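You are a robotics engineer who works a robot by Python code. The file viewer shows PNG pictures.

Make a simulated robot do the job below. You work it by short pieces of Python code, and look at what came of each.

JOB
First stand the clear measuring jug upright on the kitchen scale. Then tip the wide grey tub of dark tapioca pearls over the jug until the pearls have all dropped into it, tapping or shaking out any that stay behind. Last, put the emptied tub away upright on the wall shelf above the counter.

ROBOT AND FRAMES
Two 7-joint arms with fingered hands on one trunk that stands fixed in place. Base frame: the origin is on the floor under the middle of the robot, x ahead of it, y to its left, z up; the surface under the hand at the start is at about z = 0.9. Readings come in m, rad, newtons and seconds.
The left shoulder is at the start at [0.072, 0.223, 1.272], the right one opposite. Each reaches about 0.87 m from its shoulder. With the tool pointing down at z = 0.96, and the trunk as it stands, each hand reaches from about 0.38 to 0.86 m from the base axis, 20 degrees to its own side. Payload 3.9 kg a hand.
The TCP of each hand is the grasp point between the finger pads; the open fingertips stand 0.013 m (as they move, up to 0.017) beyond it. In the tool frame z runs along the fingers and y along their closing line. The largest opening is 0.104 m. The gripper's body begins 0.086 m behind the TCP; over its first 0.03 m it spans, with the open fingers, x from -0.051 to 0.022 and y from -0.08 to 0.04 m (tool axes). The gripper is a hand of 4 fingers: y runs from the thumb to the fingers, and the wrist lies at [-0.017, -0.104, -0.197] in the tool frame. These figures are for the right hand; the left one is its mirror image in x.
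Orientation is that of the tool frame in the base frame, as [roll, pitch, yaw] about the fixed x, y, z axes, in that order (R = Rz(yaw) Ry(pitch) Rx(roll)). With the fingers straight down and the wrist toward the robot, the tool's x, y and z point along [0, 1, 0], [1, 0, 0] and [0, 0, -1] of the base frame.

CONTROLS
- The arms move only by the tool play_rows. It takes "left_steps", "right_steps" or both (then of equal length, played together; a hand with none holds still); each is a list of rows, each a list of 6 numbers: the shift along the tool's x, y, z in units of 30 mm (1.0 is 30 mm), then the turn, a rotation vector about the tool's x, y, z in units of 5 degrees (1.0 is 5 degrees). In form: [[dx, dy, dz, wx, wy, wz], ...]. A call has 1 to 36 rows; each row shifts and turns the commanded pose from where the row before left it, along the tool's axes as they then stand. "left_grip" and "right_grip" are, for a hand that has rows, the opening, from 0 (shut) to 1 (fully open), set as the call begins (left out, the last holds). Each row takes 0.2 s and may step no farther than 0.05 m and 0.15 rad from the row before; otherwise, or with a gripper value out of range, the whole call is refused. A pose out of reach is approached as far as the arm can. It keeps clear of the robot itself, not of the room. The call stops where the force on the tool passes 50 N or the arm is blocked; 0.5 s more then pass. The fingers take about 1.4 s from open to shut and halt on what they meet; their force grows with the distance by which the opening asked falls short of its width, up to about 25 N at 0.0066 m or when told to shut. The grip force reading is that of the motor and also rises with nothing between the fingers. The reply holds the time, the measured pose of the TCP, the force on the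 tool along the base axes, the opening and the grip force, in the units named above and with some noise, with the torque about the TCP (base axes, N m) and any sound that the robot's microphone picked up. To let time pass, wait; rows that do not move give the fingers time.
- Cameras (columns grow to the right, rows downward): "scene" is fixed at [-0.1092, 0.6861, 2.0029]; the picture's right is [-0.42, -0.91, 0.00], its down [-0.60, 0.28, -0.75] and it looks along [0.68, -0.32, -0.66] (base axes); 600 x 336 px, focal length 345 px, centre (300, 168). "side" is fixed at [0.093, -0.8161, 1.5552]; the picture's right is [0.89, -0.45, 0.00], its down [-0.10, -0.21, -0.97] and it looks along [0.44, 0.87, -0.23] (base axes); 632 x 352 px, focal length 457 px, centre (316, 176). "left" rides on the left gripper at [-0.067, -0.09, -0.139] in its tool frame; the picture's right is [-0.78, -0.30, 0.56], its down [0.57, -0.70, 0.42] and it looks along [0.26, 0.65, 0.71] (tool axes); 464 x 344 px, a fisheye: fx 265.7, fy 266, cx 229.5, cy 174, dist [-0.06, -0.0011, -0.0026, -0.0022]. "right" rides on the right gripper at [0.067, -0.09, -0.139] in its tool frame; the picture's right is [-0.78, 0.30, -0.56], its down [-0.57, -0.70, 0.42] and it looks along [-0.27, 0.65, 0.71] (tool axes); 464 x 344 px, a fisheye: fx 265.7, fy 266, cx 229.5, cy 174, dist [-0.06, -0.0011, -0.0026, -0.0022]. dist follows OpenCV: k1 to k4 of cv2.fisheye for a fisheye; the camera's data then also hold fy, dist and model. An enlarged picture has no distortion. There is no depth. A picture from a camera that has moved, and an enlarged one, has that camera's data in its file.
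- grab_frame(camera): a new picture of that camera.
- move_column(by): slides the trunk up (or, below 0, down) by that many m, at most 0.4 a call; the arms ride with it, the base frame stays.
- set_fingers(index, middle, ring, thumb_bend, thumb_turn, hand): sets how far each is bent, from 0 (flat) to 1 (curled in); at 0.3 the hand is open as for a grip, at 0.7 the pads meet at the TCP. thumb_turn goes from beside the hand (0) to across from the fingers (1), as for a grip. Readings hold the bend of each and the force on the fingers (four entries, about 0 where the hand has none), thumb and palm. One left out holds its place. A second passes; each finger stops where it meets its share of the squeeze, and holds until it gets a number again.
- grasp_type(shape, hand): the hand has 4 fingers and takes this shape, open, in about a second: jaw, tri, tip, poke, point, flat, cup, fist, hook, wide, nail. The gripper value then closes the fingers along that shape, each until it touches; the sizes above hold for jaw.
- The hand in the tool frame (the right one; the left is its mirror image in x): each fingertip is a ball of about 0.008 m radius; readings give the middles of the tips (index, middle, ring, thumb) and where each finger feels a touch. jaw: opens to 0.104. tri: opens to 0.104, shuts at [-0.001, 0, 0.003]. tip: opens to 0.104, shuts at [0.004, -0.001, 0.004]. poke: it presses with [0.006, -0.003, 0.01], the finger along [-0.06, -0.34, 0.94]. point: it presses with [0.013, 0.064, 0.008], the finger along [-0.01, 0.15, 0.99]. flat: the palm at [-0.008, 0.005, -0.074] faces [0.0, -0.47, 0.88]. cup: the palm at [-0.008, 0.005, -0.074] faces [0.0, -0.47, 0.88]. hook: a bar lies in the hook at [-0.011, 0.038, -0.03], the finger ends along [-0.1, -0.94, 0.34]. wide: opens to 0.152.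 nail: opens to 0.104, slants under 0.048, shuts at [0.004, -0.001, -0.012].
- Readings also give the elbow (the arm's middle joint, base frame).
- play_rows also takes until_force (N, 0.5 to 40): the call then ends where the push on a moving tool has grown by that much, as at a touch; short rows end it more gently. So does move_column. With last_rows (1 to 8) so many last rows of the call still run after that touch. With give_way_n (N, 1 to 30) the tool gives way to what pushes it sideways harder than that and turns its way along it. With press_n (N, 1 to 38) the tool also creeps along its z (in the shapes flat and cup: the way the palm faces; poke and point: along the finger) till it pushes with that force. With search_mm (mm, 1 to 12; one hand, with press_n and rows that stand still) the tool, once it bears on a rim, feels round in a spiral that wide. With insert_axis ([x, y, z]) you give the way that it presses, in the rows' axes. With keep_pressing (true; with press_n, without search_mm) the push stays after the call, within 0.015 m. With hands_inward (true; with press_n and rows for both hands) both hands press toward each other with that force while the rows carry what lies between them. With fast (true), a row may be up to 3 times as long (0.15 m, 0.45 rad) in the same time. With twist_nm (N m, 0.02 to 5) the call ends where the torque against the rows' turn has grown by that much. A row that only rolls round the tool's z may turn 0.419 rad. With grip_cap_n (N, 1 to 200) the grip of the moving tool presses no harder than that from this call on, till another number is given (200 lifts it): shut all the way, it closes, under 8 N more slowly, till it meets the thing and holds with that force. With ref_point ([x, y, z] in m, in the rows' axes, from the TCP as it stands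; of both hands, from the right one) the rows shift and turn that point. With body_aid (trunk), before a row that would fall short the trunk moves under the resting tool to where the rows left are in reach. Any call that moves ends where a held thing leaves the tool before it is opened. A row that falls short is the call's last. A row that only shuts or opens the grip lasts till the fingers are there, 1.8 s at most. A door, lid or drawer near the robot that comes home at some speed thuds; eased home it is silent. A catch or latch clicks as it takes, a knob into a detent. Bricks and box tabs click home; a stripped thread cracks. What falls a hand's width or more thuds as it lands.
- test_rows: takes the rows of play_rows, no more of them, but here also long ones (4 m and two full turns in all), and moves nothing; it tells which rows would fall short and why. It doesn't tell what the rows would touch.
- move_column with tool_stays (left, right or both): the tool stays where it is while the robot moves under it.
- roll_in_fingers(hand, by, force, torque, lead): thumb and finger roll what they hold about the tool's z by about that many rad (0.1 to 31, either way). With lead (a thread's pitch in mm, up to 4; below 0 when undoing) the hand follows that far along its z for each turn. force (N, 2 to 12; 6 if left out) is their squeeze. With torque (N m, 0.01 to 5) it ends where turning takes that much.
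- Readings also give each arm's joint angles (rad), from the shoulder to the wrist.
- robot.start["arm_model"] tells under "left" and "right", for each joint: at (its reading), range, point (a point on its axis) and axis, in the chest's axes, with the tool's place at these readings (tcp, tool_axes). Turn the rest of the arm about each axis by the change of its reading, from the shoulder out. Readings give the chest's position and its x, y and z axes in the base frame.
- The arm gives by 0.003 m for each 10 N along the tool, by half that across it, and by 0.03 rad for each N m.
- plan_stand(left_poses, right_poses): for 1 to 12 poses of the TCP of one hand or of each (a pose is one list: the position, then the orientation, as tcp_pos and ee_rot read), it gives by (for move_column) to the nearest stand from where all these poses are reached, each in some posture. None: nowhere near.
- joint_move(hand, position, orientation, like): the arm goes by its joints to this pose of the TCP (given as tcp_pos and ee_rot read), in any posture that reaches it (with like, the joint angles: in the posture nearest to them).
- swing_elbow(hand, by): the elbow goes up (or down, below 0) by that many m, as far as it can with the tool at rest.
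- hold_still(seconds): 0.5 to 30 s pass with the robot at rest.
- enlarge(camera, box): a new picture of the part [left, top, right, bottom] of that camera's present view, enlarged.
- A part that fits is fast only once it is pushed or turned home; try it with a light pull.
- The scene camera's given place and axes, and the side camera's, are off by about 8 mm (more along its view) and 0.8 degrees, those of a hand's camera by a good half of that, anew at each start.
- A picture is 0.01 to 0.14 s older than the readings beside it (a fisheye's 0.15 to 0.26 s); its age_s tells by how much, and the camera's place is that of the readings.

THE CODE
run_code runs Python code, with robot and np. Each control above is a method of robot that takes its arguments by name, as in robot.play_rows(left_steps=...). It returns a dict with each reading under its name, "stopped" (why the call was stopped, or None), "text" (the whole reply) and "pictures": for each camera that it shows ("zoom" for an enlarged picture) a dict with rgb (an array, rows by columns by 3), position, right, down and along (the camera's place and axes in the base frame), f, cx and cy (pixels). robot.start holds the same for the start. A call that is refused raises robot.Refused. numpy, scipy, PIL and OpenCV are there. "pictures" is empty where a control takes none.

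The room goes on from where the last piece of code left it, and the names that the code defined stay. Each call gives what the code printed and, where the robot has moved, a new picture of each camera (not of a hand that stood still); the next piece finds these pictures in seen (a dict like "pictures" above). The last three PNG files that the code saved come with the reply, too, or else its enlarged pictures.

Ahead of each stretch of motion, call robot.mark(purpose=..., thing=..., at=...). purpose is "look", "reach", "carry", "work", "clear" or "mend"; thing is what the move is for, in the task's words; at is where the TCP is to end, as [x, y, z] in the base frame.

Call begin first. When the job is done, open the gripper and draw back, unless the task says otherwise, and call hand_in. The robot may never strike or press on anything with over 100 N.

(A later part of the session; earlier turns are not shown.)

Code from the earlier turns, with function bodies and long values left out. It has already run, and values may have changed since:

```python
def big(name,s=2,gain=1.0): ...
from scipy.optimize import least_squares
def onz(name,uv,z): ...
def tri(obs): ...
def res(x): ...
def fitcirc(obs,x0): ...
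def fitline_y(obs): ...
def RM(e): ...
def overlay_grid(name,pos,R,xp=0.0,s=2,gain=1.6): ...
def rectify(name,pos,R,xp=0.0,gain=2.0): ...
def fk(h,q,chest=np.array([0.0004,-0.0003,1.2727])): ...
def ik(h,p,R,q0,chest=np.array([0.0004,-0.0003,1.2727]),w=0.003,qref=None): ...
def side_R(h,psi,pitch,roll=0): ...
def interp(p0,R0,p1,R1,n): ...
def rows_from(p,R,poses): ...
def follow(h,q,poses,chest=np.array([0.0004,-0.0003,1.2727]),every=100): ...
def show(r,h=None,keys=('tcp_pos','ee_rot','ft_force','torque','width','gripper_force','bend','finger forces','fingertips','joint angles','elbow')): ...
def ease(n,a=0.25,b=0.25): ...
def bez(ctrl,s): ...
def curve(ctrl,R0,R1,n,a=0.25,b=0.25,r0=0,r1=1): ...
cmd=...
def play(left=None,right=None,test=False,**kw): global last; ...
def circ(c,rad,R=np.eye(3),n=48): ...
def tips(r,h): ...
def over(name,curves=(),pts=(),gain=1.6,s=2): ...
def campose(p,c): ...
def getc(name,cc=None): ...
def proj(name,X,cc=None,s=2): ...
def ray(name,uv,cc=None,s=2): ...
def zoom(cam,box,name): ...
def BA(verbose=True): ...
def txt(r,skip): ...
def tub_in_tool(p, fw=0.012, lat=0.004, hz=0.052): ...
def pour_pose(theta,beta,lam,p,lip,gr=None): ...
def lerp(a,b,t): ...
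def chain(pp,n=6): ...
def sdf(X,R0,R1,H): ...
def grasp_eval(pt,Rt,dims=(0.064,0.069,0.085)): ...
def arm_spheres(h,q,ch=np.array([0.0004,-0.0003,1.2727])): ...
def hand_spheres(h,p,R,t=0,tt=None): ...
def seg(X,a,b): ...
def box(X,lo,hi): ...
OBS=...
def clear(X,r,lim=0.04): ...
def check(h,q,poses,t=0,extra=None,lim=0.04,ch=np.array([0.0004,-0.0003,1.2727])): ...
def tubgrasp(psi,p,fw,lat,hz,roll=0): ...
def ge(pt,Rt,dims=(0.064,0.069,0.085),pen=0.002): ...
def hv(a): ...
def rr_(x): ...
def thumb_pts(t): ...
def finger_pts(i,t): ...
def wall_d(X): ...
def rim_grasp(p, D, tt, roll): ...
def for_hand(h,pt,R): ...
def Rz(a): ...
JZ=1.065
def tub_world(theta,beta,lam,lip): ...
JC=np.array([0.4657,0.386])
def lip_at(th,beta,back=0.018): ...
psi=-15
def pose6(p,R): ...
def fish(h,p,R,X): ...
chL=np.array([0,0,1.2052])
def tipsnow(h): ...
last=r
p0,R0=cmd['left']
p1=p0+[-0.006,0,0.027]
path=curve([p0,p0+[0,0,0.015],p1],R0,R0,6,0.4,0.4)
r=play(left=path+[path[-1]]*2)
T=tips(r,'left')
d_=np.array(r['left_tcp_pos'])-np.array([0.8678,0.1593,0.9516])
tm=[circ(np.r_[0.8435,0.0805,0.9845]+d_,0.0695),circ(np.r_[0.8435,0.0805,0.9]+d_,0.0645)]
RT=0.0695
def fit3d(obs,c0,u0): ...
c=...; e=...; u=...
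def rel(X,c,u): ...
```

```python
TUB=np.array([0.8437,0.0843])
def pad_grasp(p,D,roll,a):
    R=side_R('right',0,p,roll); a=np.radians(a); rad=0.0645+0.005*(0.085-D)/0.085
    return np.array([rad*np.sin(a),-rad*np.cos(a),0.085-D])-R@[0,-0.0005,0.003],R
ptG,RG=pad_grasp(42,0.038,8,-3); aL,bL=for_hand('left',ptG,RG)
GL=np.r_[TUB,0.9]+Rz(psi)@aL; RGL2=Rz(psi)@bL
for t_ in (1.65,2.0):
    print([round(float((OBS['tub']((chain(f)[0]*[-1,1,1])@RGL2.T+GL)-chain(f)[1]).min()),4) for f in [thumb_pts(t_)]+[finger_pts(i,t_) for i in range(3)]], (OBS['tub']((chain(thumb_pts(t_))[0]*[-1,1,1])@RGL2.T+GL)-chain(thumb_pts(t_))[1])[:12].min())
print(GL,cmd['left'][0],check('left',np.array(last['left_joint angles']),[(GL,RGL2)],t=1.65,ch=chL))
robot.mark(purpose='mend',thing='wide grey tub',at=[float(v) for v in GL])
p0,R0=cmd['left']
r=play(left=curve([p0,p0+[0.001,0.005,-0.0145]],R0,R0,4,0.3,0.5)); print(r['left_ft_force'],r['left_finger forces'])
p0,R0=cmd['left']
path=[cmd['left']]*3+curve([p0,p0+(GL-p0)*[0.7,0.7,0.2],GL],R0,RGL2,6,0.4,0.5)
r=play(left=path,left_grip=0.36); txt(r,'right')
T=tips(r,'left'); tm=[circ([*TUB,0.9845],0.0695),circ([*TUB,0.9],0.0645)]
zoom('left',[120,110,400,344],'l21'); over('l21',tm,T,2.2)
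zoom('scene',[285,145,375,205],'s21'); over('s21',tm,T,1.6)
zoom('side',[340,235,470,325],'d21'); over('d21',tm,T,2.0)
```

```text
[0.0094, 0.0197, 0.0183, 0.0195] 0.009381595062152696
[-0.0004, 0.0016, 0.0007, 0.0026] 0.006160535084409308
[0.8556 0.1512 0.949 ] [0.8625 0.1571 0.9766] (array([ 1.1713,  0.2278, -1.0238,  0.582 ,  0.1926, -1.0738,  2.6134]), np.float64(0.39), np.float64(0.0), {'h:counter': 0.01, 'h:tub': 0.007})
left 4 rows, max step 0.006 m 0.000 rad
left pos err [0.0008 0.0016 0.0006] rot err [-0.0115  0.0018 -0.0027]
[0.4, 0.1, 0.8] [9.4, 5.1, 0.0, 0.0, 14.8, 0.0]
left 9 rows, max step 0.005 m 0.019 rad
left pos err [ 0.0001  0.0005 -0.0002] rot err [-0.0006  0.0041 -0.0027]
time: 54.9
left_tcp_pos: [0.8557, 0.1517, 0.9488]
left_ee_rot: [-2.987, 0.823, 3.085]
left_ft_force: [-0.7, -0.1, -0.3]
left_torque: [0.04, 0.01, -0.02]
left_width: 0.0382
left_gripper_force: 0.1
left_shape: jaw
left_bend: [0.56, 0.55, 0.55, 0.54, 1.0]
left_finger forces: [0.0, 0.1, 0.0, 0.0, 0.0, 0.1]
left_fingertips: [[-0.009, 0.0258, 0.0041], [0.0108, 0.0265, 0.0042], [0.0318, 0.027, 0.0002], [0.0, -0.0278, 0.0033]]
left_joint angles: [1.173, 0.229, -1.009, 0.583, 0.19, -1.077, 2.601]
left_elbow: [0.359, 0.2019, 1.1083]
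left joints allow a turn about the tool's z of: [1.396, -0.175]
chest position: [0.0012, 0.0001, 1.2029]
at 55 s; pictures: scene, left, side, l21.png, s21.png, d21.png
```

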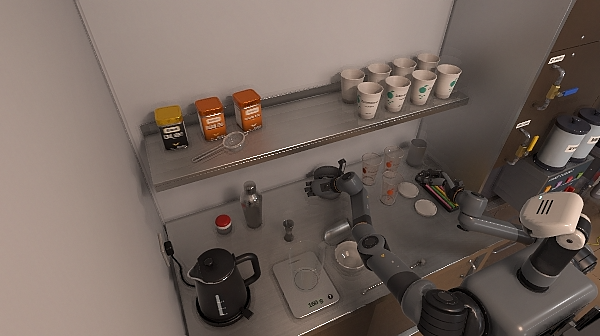

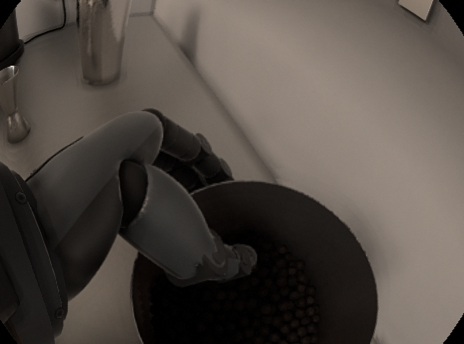

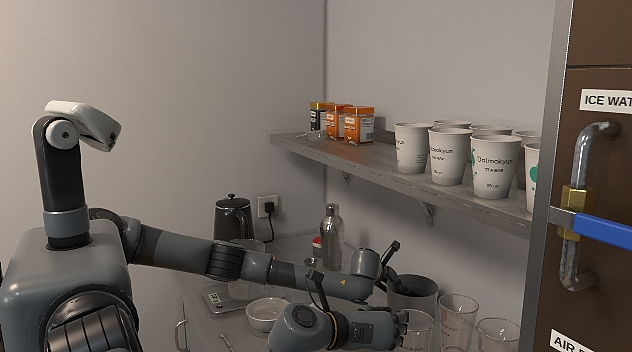

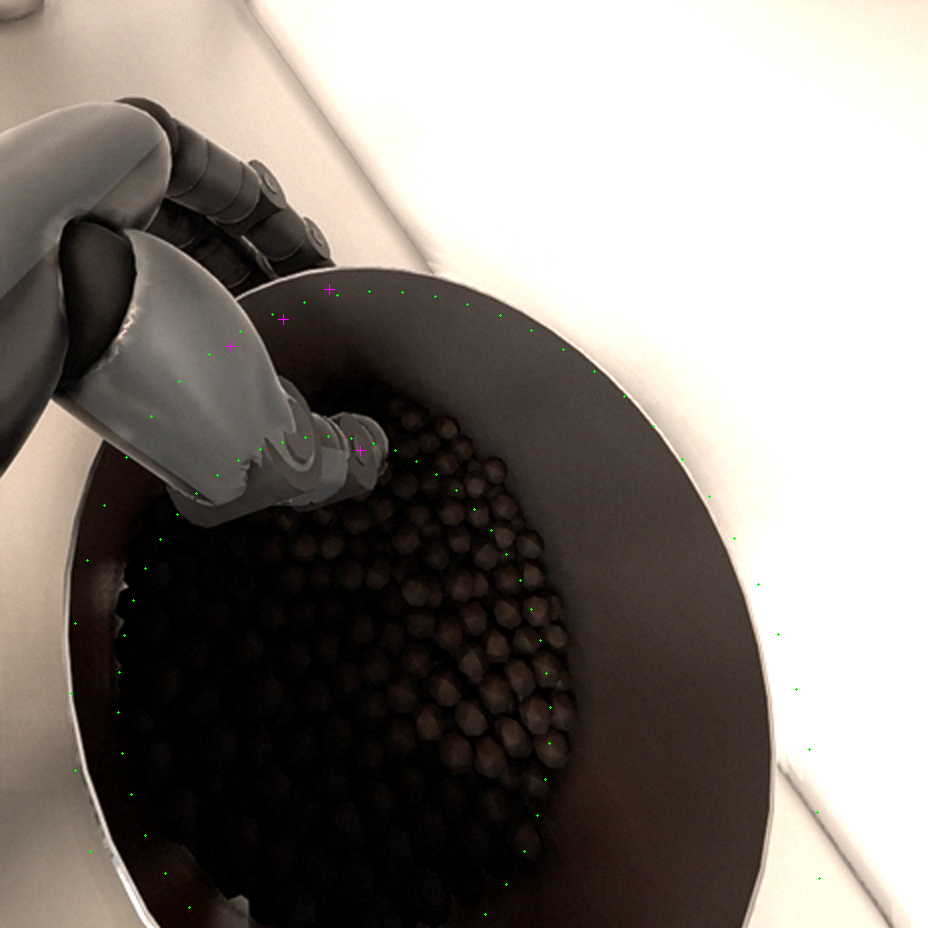

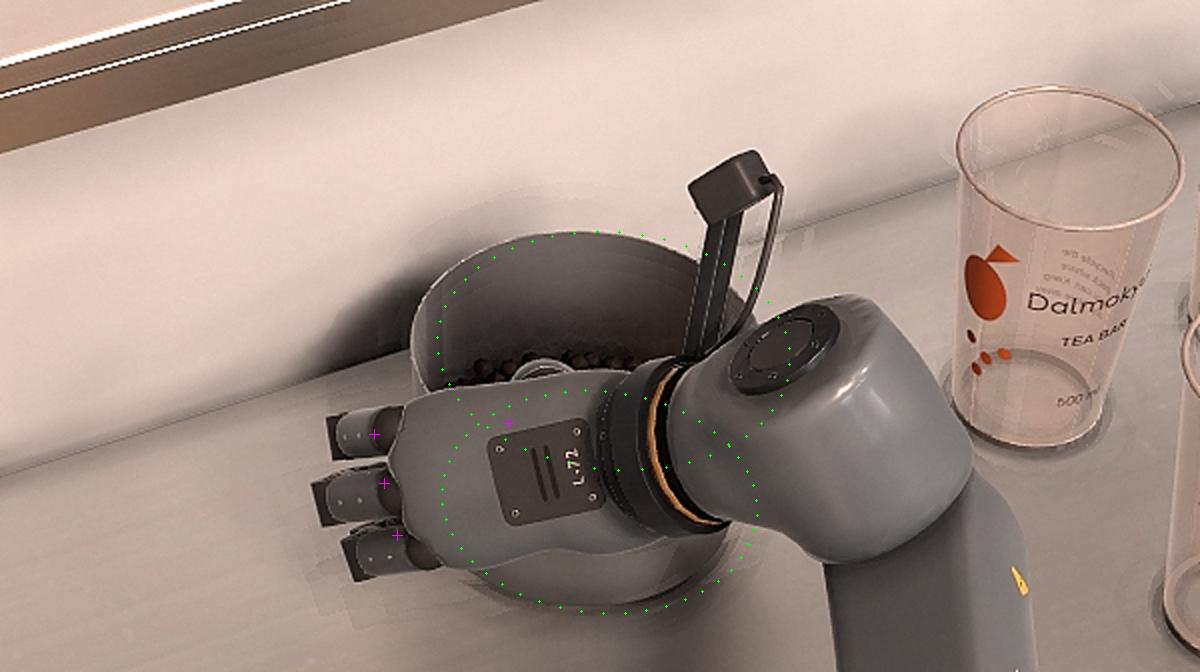

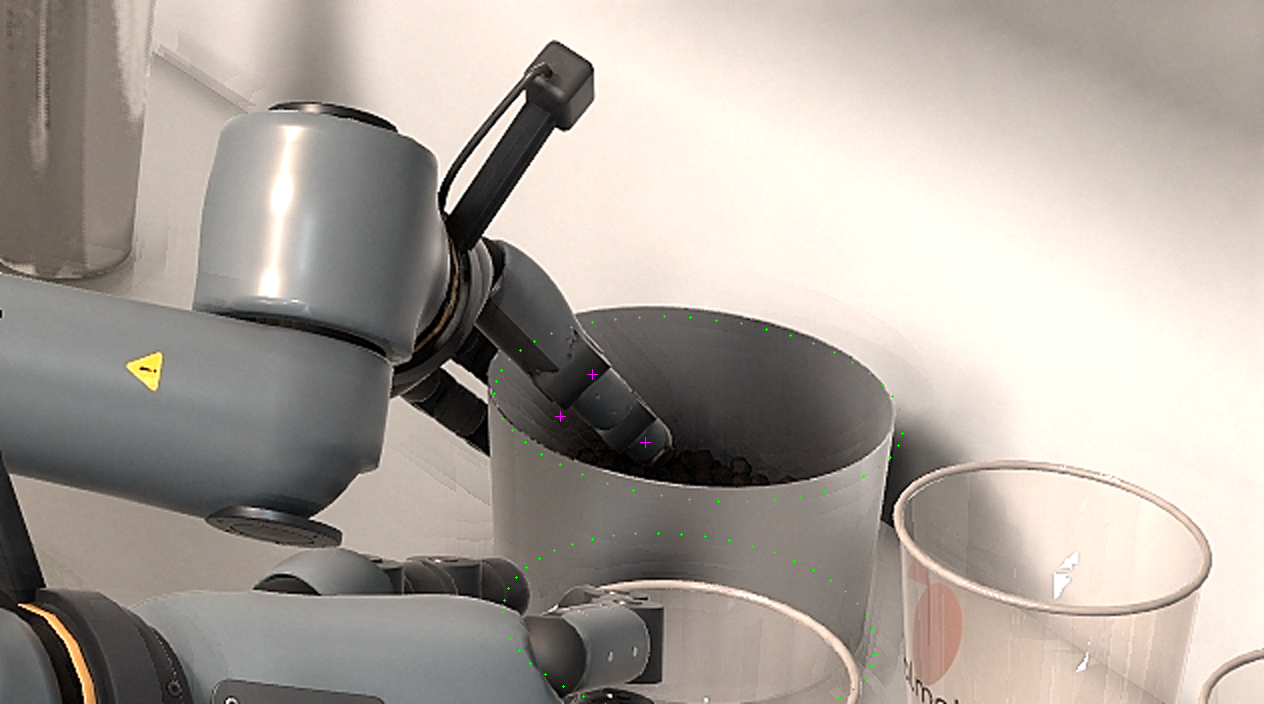

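```python
ob={'l21':[(370,266),(238,297),(103,442),(67,620),(773,750),(560,325),(710,515),(110,850),(750,915)],'s21':[(411,345),(580,231),(470,260),(690,257)],'d21':[(488,385),(895,415),(650,307),(740,487),(570,457),(830,347),(850,467)]}
c,u,e=fit3d(ob,[0.843,0.095,0.985],[0,0,1]); print(c,u,e); cc,e=fitcirc(ob,[0.843,0.095,0.985,0.0695]); print(cc,e)
TUB=cc[:2].copy()
GL=np.r_[TUB,0.9]+Rz(psi)@aL; p0,R0=cmd['left']; print(GL-p0)
if np.linalg.norm(GL-p0)<0.02:
    path=curve([p0,GL],R0,R0,3,0.3,0.5); r=play(left=path)
    r=play(left=[cmd['left']]*6,left_grip=0.0); txt(r,'right')
    T=tips(r,'left'); tm=[circ([*TUB,0.9845],0.0695),circ([*TUB,0.9],0.0645)]
    zoom('left',[120,110,400,344],'l22'); over('l22',tm,T,2.2)
    zoom('scene',[285,145,375,205],'s22'); over('s22',tm,T,1.6)
    zoom('side',[340,235,470,325],'d22'); over('d22',tm,T,2.0)
```

```text
[0.8459 0.0934 0.9849] [ 0.0128 -0.0026  0.9999] 0.0019565313492286296
[0.8459 0.0935 0.9845 0.0695] 0.0028935584912281737
[0.0022 0.0092 0.    ]
left 3 rows, max step 0.005 m 0.000 rad
left pos err [ 0.0002  0.0011 -0.0002] rot err [-0.0006  0.0041 -0.0017]
left 6 rows, max step 0.000 m 0.000 rad
left pos err [ 0.0001  0.0009 -0.0005] rot err [ 0.0035  0.0048 -0.0023]
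time: 58.5
left_tcp_pos: [0.8579, 0.1612, 0.9485]
left_ee_rot: [-2.993, 0.822, 3.081]
left_ft_force: [0.1, -0.1, 0.1]
left_mean force: [-0.17, -0.51, 0.18]
left_torque: [0.14, 0.01, -0.05]
left_width: 0.0026
left_gripper_force: 24.9
left_shape: jaw
left_bend: [0.71, 0.71, 0.71, 0.67, 1.0]
left_finger forces: [9.6, 5.3, 4.5, 0.1, 19.9, 0.0]
left_fingertips: [[-0.0074, 0.0043, 0.0022], [0.0113, 0.0039, 0.0031], [0.0302, 0.0035, -0.0013], [-0.0002, -0.01, 0.0024]]
left_touch: [[-0.0074, -0.0011, 0.0029], [0.0113, -0.0014, 0.0034], [0.0282, -0.0019, 0.0017], [-0.0002, -0.0045, 0.0013]]
left_joint angles: [1.169, 0.243, -1.004, 0.585, 0.19, -1.068, 2.588]
left_elbow: [0.3584, 0.2089, 1.1058]
left joints allow a turn about the tool's z of: [1.396, -0.175]
chest position: [0.0013, -0.0001, 1.2029]
at 59 s; pictures: scene, left, side, l22.png, s22.png, d22.png
```

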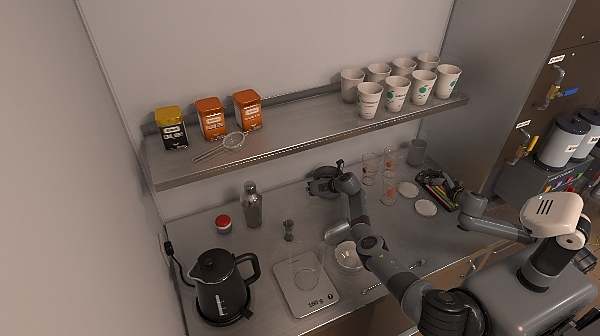

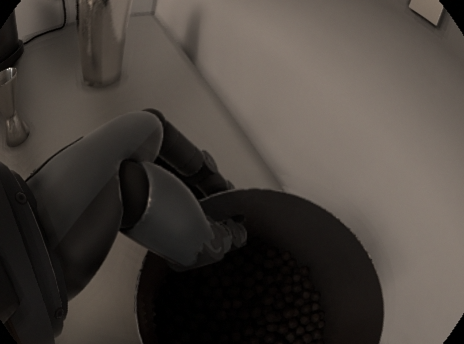

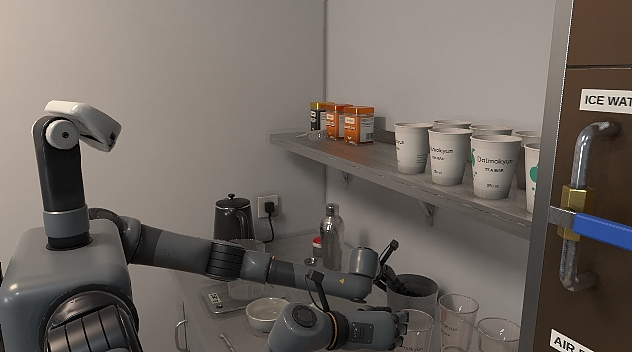

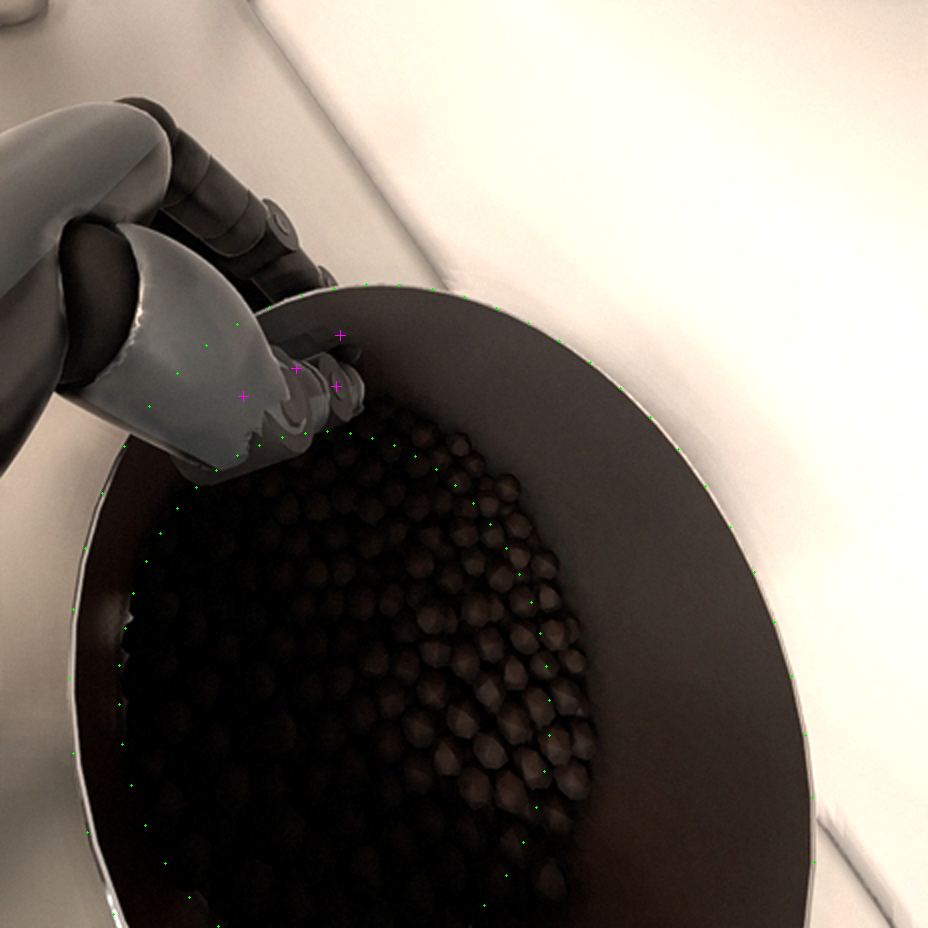

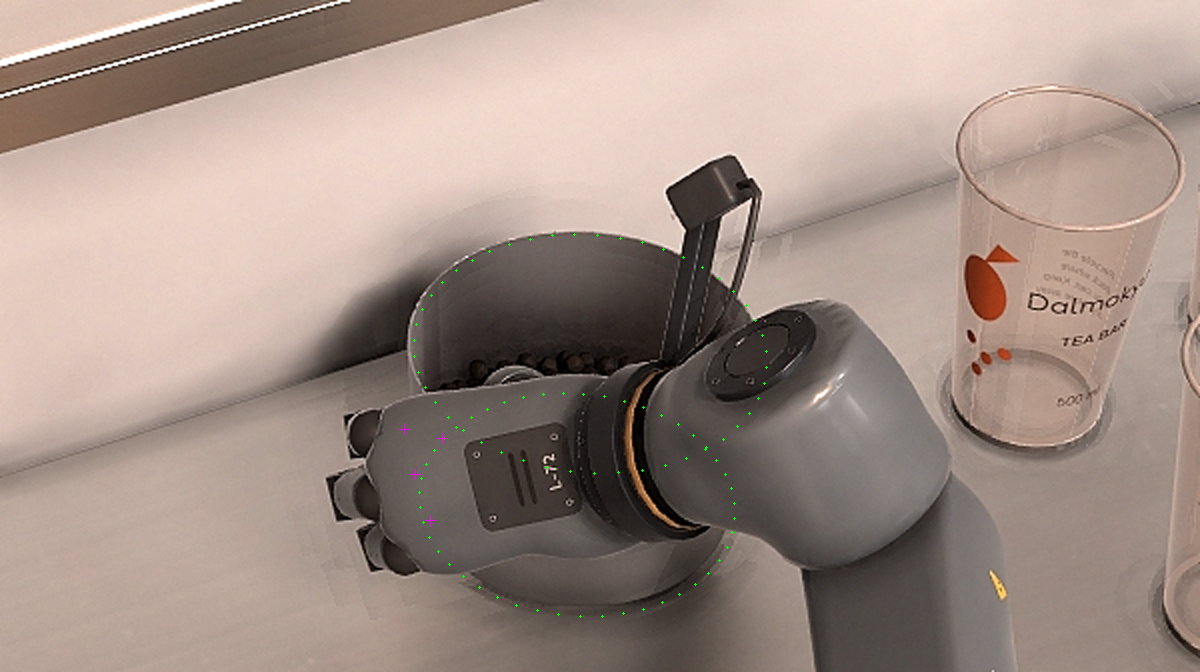

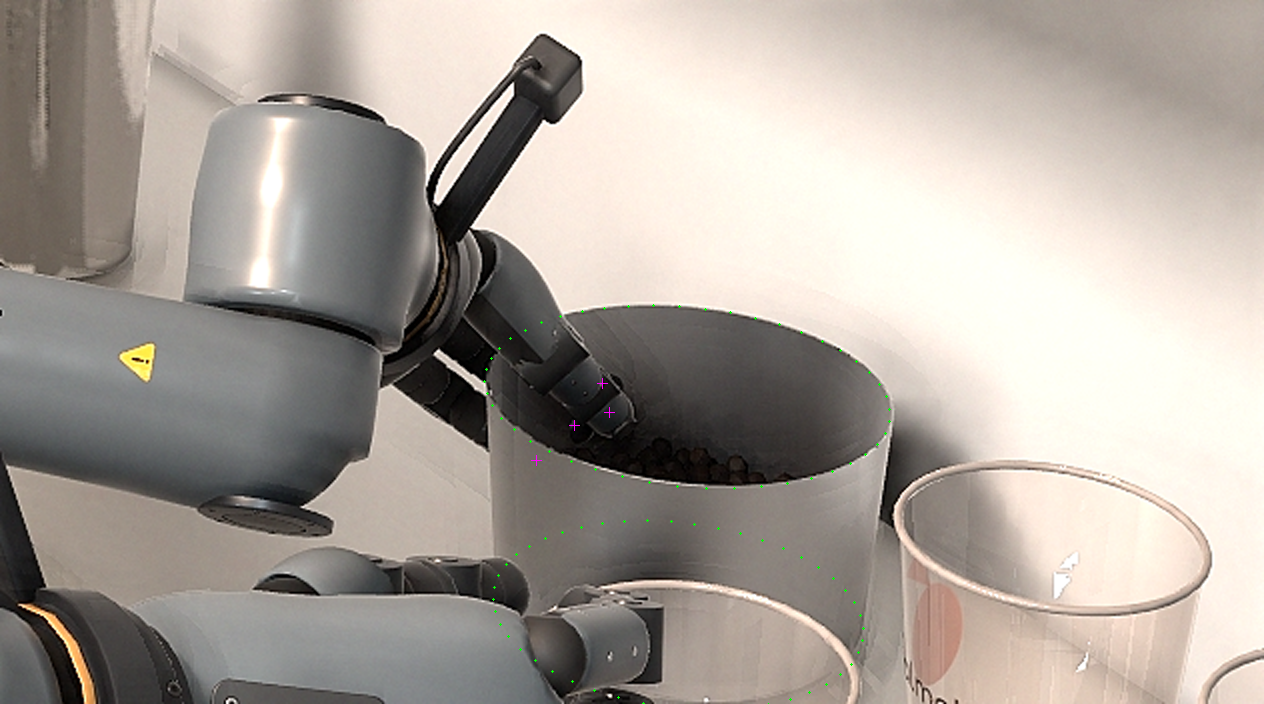

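```python
pg,Rg=np.array(last['left_tcp_pos']),RM(last['left_ee_rot'])
c_t0=Rg.T@(np.array([0.8455,0.0945,0.9845])-pg); u_t0=Rg.T@[0,0,1.]
p0,R0=cmd['left']
robot.mark(purpose='carry',thing='wide grey tub',at=[0.47,0.48,1.21])
p1=p0+[-0.006,0,0.032]
path=curve([p0,p0+[0,0,0.018],p1],R0,R0,6,0.4,0.4)
r=play(left=path+[path[-1]]*3); txt(r,'right')
def tubmodel(r,c_t,u_t):
    p,R=np.array(r['left_tcp_pos']),RM(r['left_ee_rot']); c=p+R@c_t; u=R@u_t
    a=np.cross(u,[0.3,0.9,0.1]); a/=np.linalg.norm(a); B=np.array([a,np.cross(u,a),u]).T
    return [circ(c,RT,B),circ(c-0.085*u,0.0645,B)]
T=tips(r,'left'); tm=tubmodel(r,c_t0,u_t0)
zoom('left',[120,110,400,344],'l23'); over('l23',tm,T,2.2)
zoom('scene',[285,145,375,205],'s23'); over('s23',tm,T,1.6)
zoom('side',[340,235,470,325],'d23'); over('d23',tm,T,2.0)
```

```text
left 9 rows, max step 0.008 m 0.000 rad
left pos err [0.0008 0.003  0.0017] rot err [ 0.0018 -0.0011  0.0002]
time: 61.0
left_tcp_pos: [0.8526, 0.1633, 0.9827]
left_ee_rot: [-2.991, 0.828, 3.085]
left_ft_force: [-0.5, 0.2, -3.9]
left_mean force: [-0.28, -0.29, -4.38]
left_torque: [0.27, -0.05, -0.02]
left_width: 0.0002
left_gripper_force: 24.4
left_shape: jaw
left_bend: [0.72, 0.71, 0.7, 0.67, 1.0]
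left_finger forces: [10.2, 6.7, 6.1, 0.0, 23.5, 0.1]
left_fingertips: [[-0.0071, 0.002, 0.0023], [0.0117, 0.0056, 0.0034], [0.0302, 0.0047, 0.001], [0.0013, -0.0115, 0.0022]]
left_touch: [[-0.0069, -0.0037, 0.0033], [0.0121, -0.0013, 0.0039], [0.0292, -0.0001, 0.0033], [-0.0002, -0.0053, 0.0008]]
left_joint angles: [1.147, 0.319, -0.944, 0.764, 0.175, -1.176, 2.55]
left_elbow: [0.3595, 0.2303, 1.1087]
left joints allow a turn about the tool's z of: [1.396, -0.349]
chest position: [0.0009, -0.0007, 1.2015]
at 61 s; pictures: scene, left, side, l23.png, s23.png, d23.png
```

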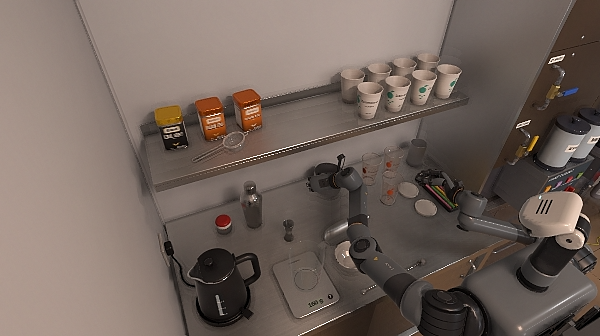

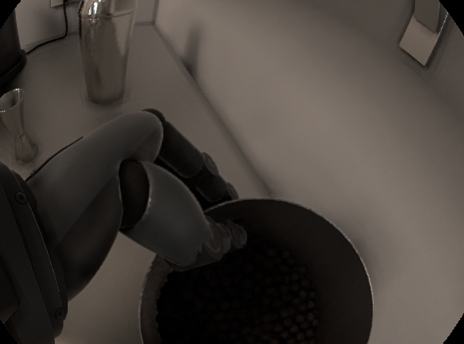

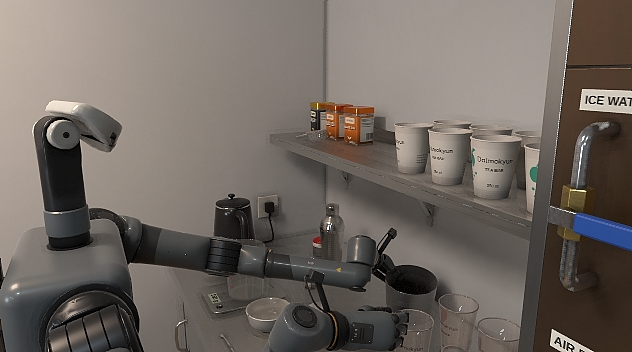

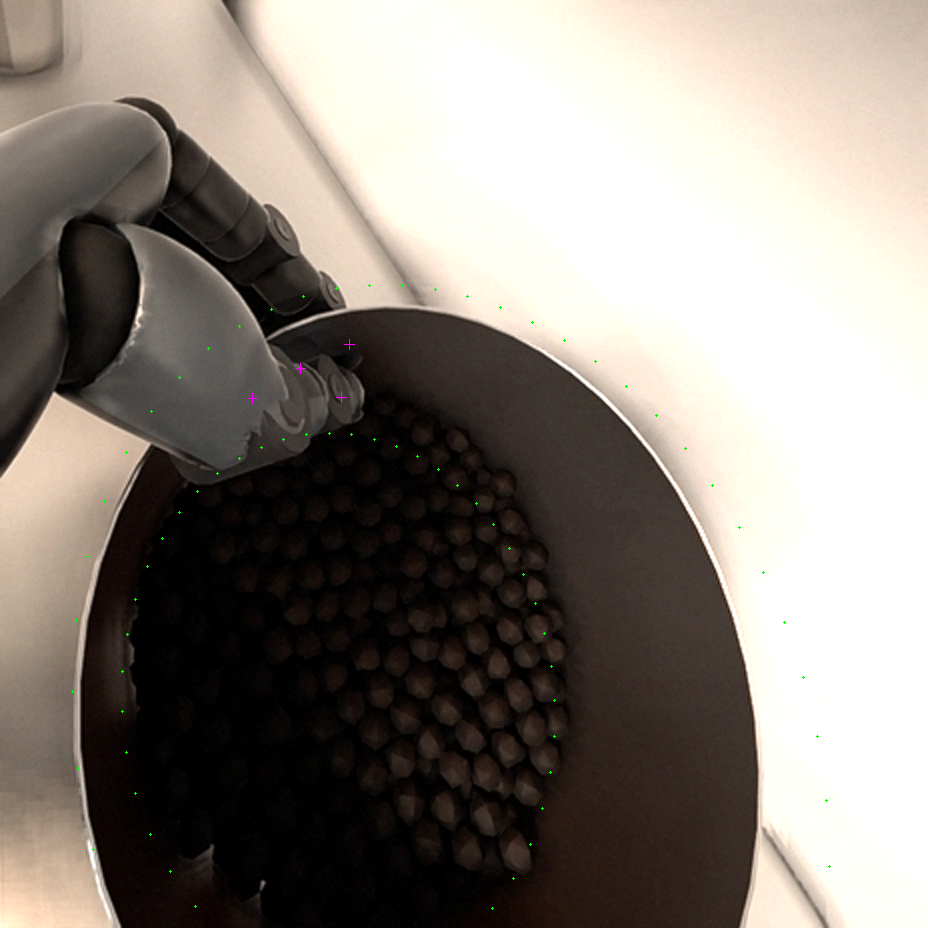

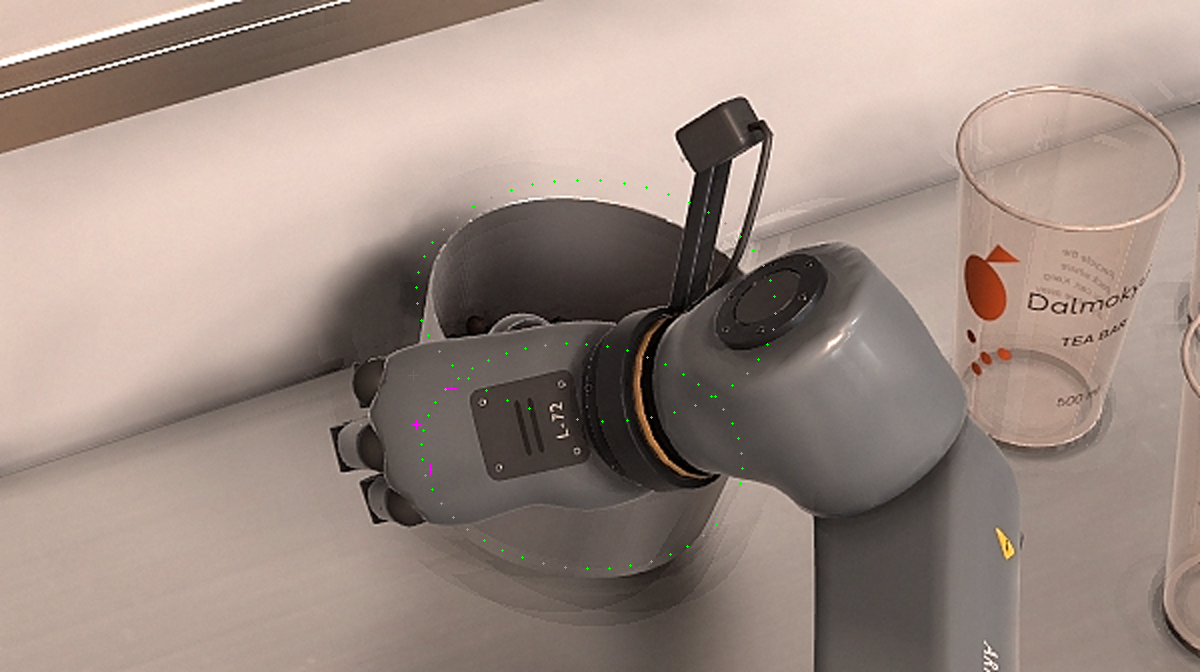

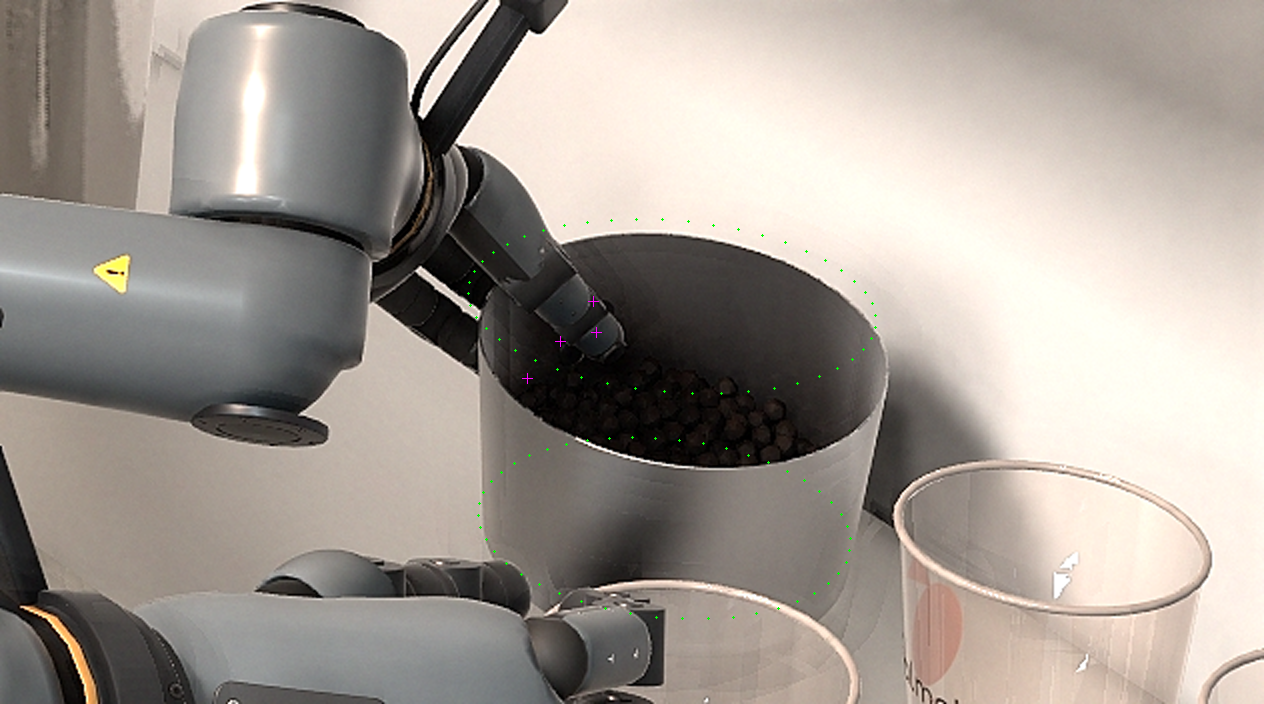

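```python
def inhand(obs,r=None,guess=None):
    r=r or last; p,R=np.array(r['left_tcp_pos']),RM(r['left_ee_rot']); g=guess or (c_t,u_t)
    c,u,e=fit3d(obs,p+R@g[0],R@g[1]); ct,ut=R.T@(c-p),R.T@u
    print('c',c,'u',u,'tilt %.1f'%np.degrees(np.arccos(u[2])),'err %.4f'%e,'| in tool',ct,ut,'turned from grasp %.1f'%np.degrees(np.arccos(ut@u_t0)))
    print(rel(tips(r,'left'),c,u).tolist())
    return ct,ut
c_t,u_t=inhand({'l23':[(395,307),(270,337),(150,447),(77,730),(762,780),(580,378),(700,530),(100,560),(110,900),(750,910)],'s23':[(555,197),(460,226),(670,223),(433,275)],'d23':[(478,330),(888,370),(650,232),(720,467),(580,441),(820,285),(840,441)]},guess=(c_t0,u_t0))
print(rel(np.array([[-0.0074,0.0043,0.0022],[0.0113,0.0039,0.0031],[0.0302,0.0035,-0.0013],[-0.0002,-0.01,0.0024]]),c_t0,u_t0).tolist(),c_t0,u_t0)
```

```text
c [0.8395 0.0913 1.0059] u [-0.0661 -0.1539  0.9859] tilt 9.6 err 0.0019 | in tool [-0.011  -0.0751 -0.0112] [-0.6874 -0.262  -0.6773] turned from grasp 9.6
[[-0.032, 0.0039], [-0.0466, 0.0044], [-0.0575, 0.004], [-0.0342, -0.0108]]
[[-0.0325, 0.0053], [-0.0468, 0.0041], [-0.0576, 0.006], [-0.0365, -0.0095]] [-0.0207 -0.0711 -0.0203] [-0.7325 -0.1008 -0.6733]
at 61 s; pictures: none, as the robot has not moved
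```

```python
OBS.pop('tub',None)
def lipdir(ut,lam):
    h=np.array([0,0,1.])-ut[2]*ut; h/=np.linalg.norm(h); rgt=np.cross(h,ut)
    return np.cos(np.radians(lam))*h+np.sin(np.radians(lam))*rgt
def tubpts(ct,ut):
    L=lipdir(ut,0); B=np.array([L,np.cross(ut,L),ut]).T
    return np.vstack([circ(ct-z*ut,RT-0.005*z/0.085,B,n=49) for z in np.linspace(0,0.085,10)])
def pour_R(th,beta,lam,ut):
    b=hv(beta); s,c=np.sin(np.radians(th)),np.cos(np.radians(th)); u=s*b+[0,0,c]; L=c*b-np.array([0,0,s]); Lt=lipdir(ut,lam)
    return np.array([L,np.cross(u,L),u]).T@np.array([Lt,np.cross(ut,Lt),ut])
def pour(th,beta,lam,ct,ut,off=None,gap=0.012):
    R=pour_R(th,beta,lam,ut); lt=ct+RT*lipdir(ut,lam); E=tubpts(ct,ut)
    if off is None: off=np.interp(th,[20,45,80,110,135],[0.025,-0.012,-0.017,-0.020,-0.026])
    for hgt in np.arange(gap,0.13,0.001):
        lip=np.r_[JC,JZ+hgt]+off*hv(beta); p=lip-R@lt
        if OBS['jug'](E@R.T+p).min()>=gap-1e-4: break
    return p,R,hgt
ch0=np.array([0.0004,-0.0003,1.2727])
for lam,beta in ((70,-95),(70,-85),(80,-95),(60,-95)):
    ps=[pour(th,beta,lam,c_t,u_t) for th in range(30,136,7)]
    q1=ik('left',ps[0][0],ps[0][1],np.array([-0.3,0.9,0.4,2.3,0.3,-1.1,1.6]))[0]
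    q2,mm,em,w=check('left',q1,[x[:2] for x in ps],t=2,extra=tubpts(c_t,u_t),lim=0.06); print(lam,beta,q1.round(2),q2.round(2),mm,em,w)
print([round(x[2],3) for x in ps])
LAM,BETA=70,-95
p0,R0=cmd['left'][0]+[0,0,0.07],cmd['left'][1]
pA,RA,_=pour(30,BETA,LAM,c_t,u_t,gap=0.02); print(p0,pA)
carry=curve([p0,p0+[-0.13,0.03,0.02],[0.62,0.30,1.24],pA+[0.05,-0.04,0.03],pA],R0,RA,26,0.25,0.3,0.35,1.0)
q=np.array(last['left_joint angles'])
for i in range(0,26,5):
    q,mm,em,w=check('left',q,carry[i:i+5],t=2,extra=tubpts(c_t,u_t),lim=0.06); print(q.round(2),mm,em,w,'tilt %.0f'%np.degrees(np.arccos((carry[min(i+4,25)][1]@u_t)[2])))
```

```text
70 -95 [-0.29  0.9   0.38  2.36  0.14 -1.41  1.77] [-0.23  1.2  -0.41  2.07 -1.7  -1.42  1.67] 0.15 0.0 {'o:jug': 0.012, 'o:kettle': 0.041, 'a:jug': 0.055, 'h:bowl': 0.057}
70 -85 [-0.26  0.9   0.32  2.4   0.01 -1.59  1.88] [ 0.04  1.26 -0.7   2.04 -1.55 -1.63  1.45] 0.12 0.0 {'o:jug': 0.012, 'o:kettle': 0.033, 'a:jug': 0.05, 'h:jugH': 0.05, 'h:bowl': 0.053}
80 -95 [-0.27  0.84  0.3   2.38 -0.06 -1.49  1.91] [-0.26  1.19 -0.37  2.01 -1.84 -1.47  1.89] 0.13 0.0 {'o:jug': 0.012, 'o:kettle': 0.04, 'a:jug': 0.048, 'h:bowl': 0.052, 'h:jug': 0.057}
60 -95 [-0.3   0.97  0.45  2.33  0.34 -1.34  1.63] [-0.15  1.23 -0.49  2.12 -1.54 -1.42  1.45] 0.16 0.0 {'o:jug': 0.012, 'o:kettle': 0.041}
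[np.float64(0.084), np.float64(0.077), np.float64(0.062), np.float64(0.049), np.float64(0.039), np.float64(0.031), np.float64(0.024), np.float64(0.018), np.float64(0.013), np.float64(0.012), np.float64(0.012), np.float64(0.012), np.float64(0.012), np.float64(0.012), np.float64(0.012), np.float64(0.012)]
[0.8518 0.1603 1.051 ] [0.4835 0.5112 1.1946]
[ 0.95  0.53 -0.86  1.28  0.12 -1.42  2.55] 0.44 0.0 {'h:shelf': 0.03, 'h:bracket': 0.049, 'o:back': 0.047, 'a:shelf': 0.06, 'a:jug': 0.057} tilt 10
[ 0.72  0.82 -0.66  1.85  0.18 -1.65  2.46] 0.36 0.0 {'a:jug': 0.051, 'h:shelf': 0.013, 'h:bracket': 0.05} tilt 10
[ 0.46  1.11 -0.38  2.18  0.28 -1.71  2.31] 0.29 0.0 {} tilt 18
[-0.08  1.18  0.17  2.33  0.29 -1.55  2.06] 0.18 0.0 {'o:jug': 0.043, 'o:jugH': 0.06} tilt 25
[-0.35  1.04  0.41  2.37  0.21 -1.39  1.89] 0.15 0.0 {'o:jug': 0.022, 'o:kettle': 0.05} tilt 30
[-0.37  1.03  0.42  2.37  0.21 -1.38  1.88] 0.14 0.0 {'o:jug': 0.02, 'o:kettle': 0.047} tilt 30
at 61 s; pictures: none, as the robot has not moved
```

```python
LAM,BETA=70,-100
pA,RA,_=pour(28,BETA,LAM,c_t,u_t,gap=0.022)
robot.mark(purpose='carry',thing='wide grey tub',at=[float(v) for v in pA])
z0=last['chest position'][2]
r=robot.move_column(by=0.068); last=r; print(r['stopped'],r['left_tcp_pos'],r['chest position'],r['left_ft_force'],r['left_finger forces'],r['left_touch'] if 'left_touch' in r else '')
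cmd['left']=(cmd['left'][0]+[0,0,0.068],cmd['left'][1]); cmd['right']=(np.array(r['right_tcp_pos']),RM(r['right_ee_rot']))
print(np.array(r['left_tcp_pos'])-cmd['left'][0])
p0,R0=cmd['left']
carry=curve([p0,p0+[-0.19,0.04,-0.005],[0.62,0.28,1.25],pA+[0.06,-0.05,0.04],pA],R0,RA,28,0.25,0.3,0.4,1.0)
q=np.array(r['left_joint angles']); W={}
for i in range(0,28,4):
    q,mm,em,w=check('left',q,carry[i:i+4],t=2,extra=tubpts(c_t,u_t),lim=0.06); print(q.round(2),mm,em,w)
    for k,v in w.items(): W[k]=min(W.get(k,9),v)
ps=[pour(th,BETA,LAM,c_t,u_t)[:2] for th in (45,60,75,90,105,120,135)]
t=play(left=carry+ps,test=True)
if 'every row is in reach' in t['text'] and min(W.values())>0.02 and not r['stopped']:
    r=play(left=carry+[carry[-1]]*2); txt(r,'right')
    T=tips(r,'left'); tm=tubmodel(r,c_t,u_t)+[circ([*JC,JZ],0.059)]
    zoom('left',[120,110,400,344],'l24'); over('l24',tm,T,1.6)
    zoom('scene',[220,195,380,315],'s24'); over('s24',tm,T,1.6)
    zoom('side',[150,130,340,315],'d24'); over('d24',tm,T,1.8)
```

```text
None [0.8522, 0.1627, 1.0495] [0.0014, 0.0002, 1.2689] [0.2, -0.3, -4.1] [10.4, 7.6, 6.3, 0.0, 24.6, 0.0] [[-0.006, -0.0032, 0.0028], [0.0125, -0.0017, 0.0035], [0.0287, 0.0004, 0.0035], [0.0017, -0.0046, 0.0015]]
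[0.0004 0.0024 0.0005]
[ 1.01  0.46 -0.92  1.11  0.14 -1.33  2.58] 0.42 0.0 {'h:shelf': 0.051, 'h:bracket': 0.056, 'o:back': 0.046}
[ 0.81  0.68 -0.82  1.63  0.13 -1.55  2.56] 0.42 0.0 {'a:jug': 0.048, 'h:shelf': 0.035}
[ 0.66  0.89 -0.64  1.98  0.21 -1.68  2.49] 0.32 0.0 {'a:jug': 0.053, 'h:shelf': 0.044}
[ 0.47  1.13 -0.4   2.2   0.32 -1.69  2.35] 0.3 0.0 {}
[ 0.08  1.23  0.04  2.3   0.38 -1.56  2.14] 0.21 0.0 {'o:jug': 0.059}
[-0.25  1.11  0.37  2.33  0.34 -1.39  1.9 ] 0.18 0.0 {'o:jug': 0.038}
[-0.37  1.03  0.45  2.34  0.31 -1.31  1.81] 0.17 0.0 {'o:jug': 0.022, 'o:kettle': 0.049}
left 35 rows, max step 0.036 m 0.297 rad
every row is in reach
left fingertips at the last pose, as now bent (base frame): [[0.471, 0.337, 1.199], [0.461, 0.348, 1.209], [0.448, 0.361, 1.216], [0.466, 0.349, 1.191]]
left 30 rows, max step 0.026 m 0.027 rad
left pos err [ 0.0013  0.0035 -0.0015] rot err [-0.0077  0.0029  0.0055]
time: 68.5
left_tcp_pos: [0.4954, 0.511, 1.1924]
left_ee_rot: [2.855, 0.725, 2.684]
left_ft_force: [0.0, 0.7, -4.7]
left_mean force: [-0.52, 0.13, -4.72]
left_torque: [0.21, -0.05, 0.02]
left_width: 0.0001
left_gripper_force: 24.9
left_shape: jaw
left_bend: [0.72, 0.71, 0.71, 0.67, 1.0]
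left_finger forces: [10.9, 7.0, 5.6, 0.0, 24.9, 0.0]
left_fingertips: [[-0.0071, 0.002, 0.0023], [0.0109, 0.004, 0.0032], [0.0293, 0.0049, 0.0014], [0.0021, -0.0107, 0.0018]]
left_touch: [[-0.006, -0.0036, 0.0028], [0.0126, -0.0009, 0.0035], [0.0287, 0.0001, 0.0031], [0.0011, -0.0061, 0.0004]]
left_joint angles: [-0.387, 1.059, 0.466, 2.337, 0.326, -1.295, 1.845]
left_elbow: [0.0105, 0.481, 1.1454]
left joints allow a turn about the tool's z of: [1.396, -1.222]
chest position: [0.0008, 0.0008, 1.2713]
at 69 s; pictures: scene, right, left, side, l24.png, s24.png, d24.png
```

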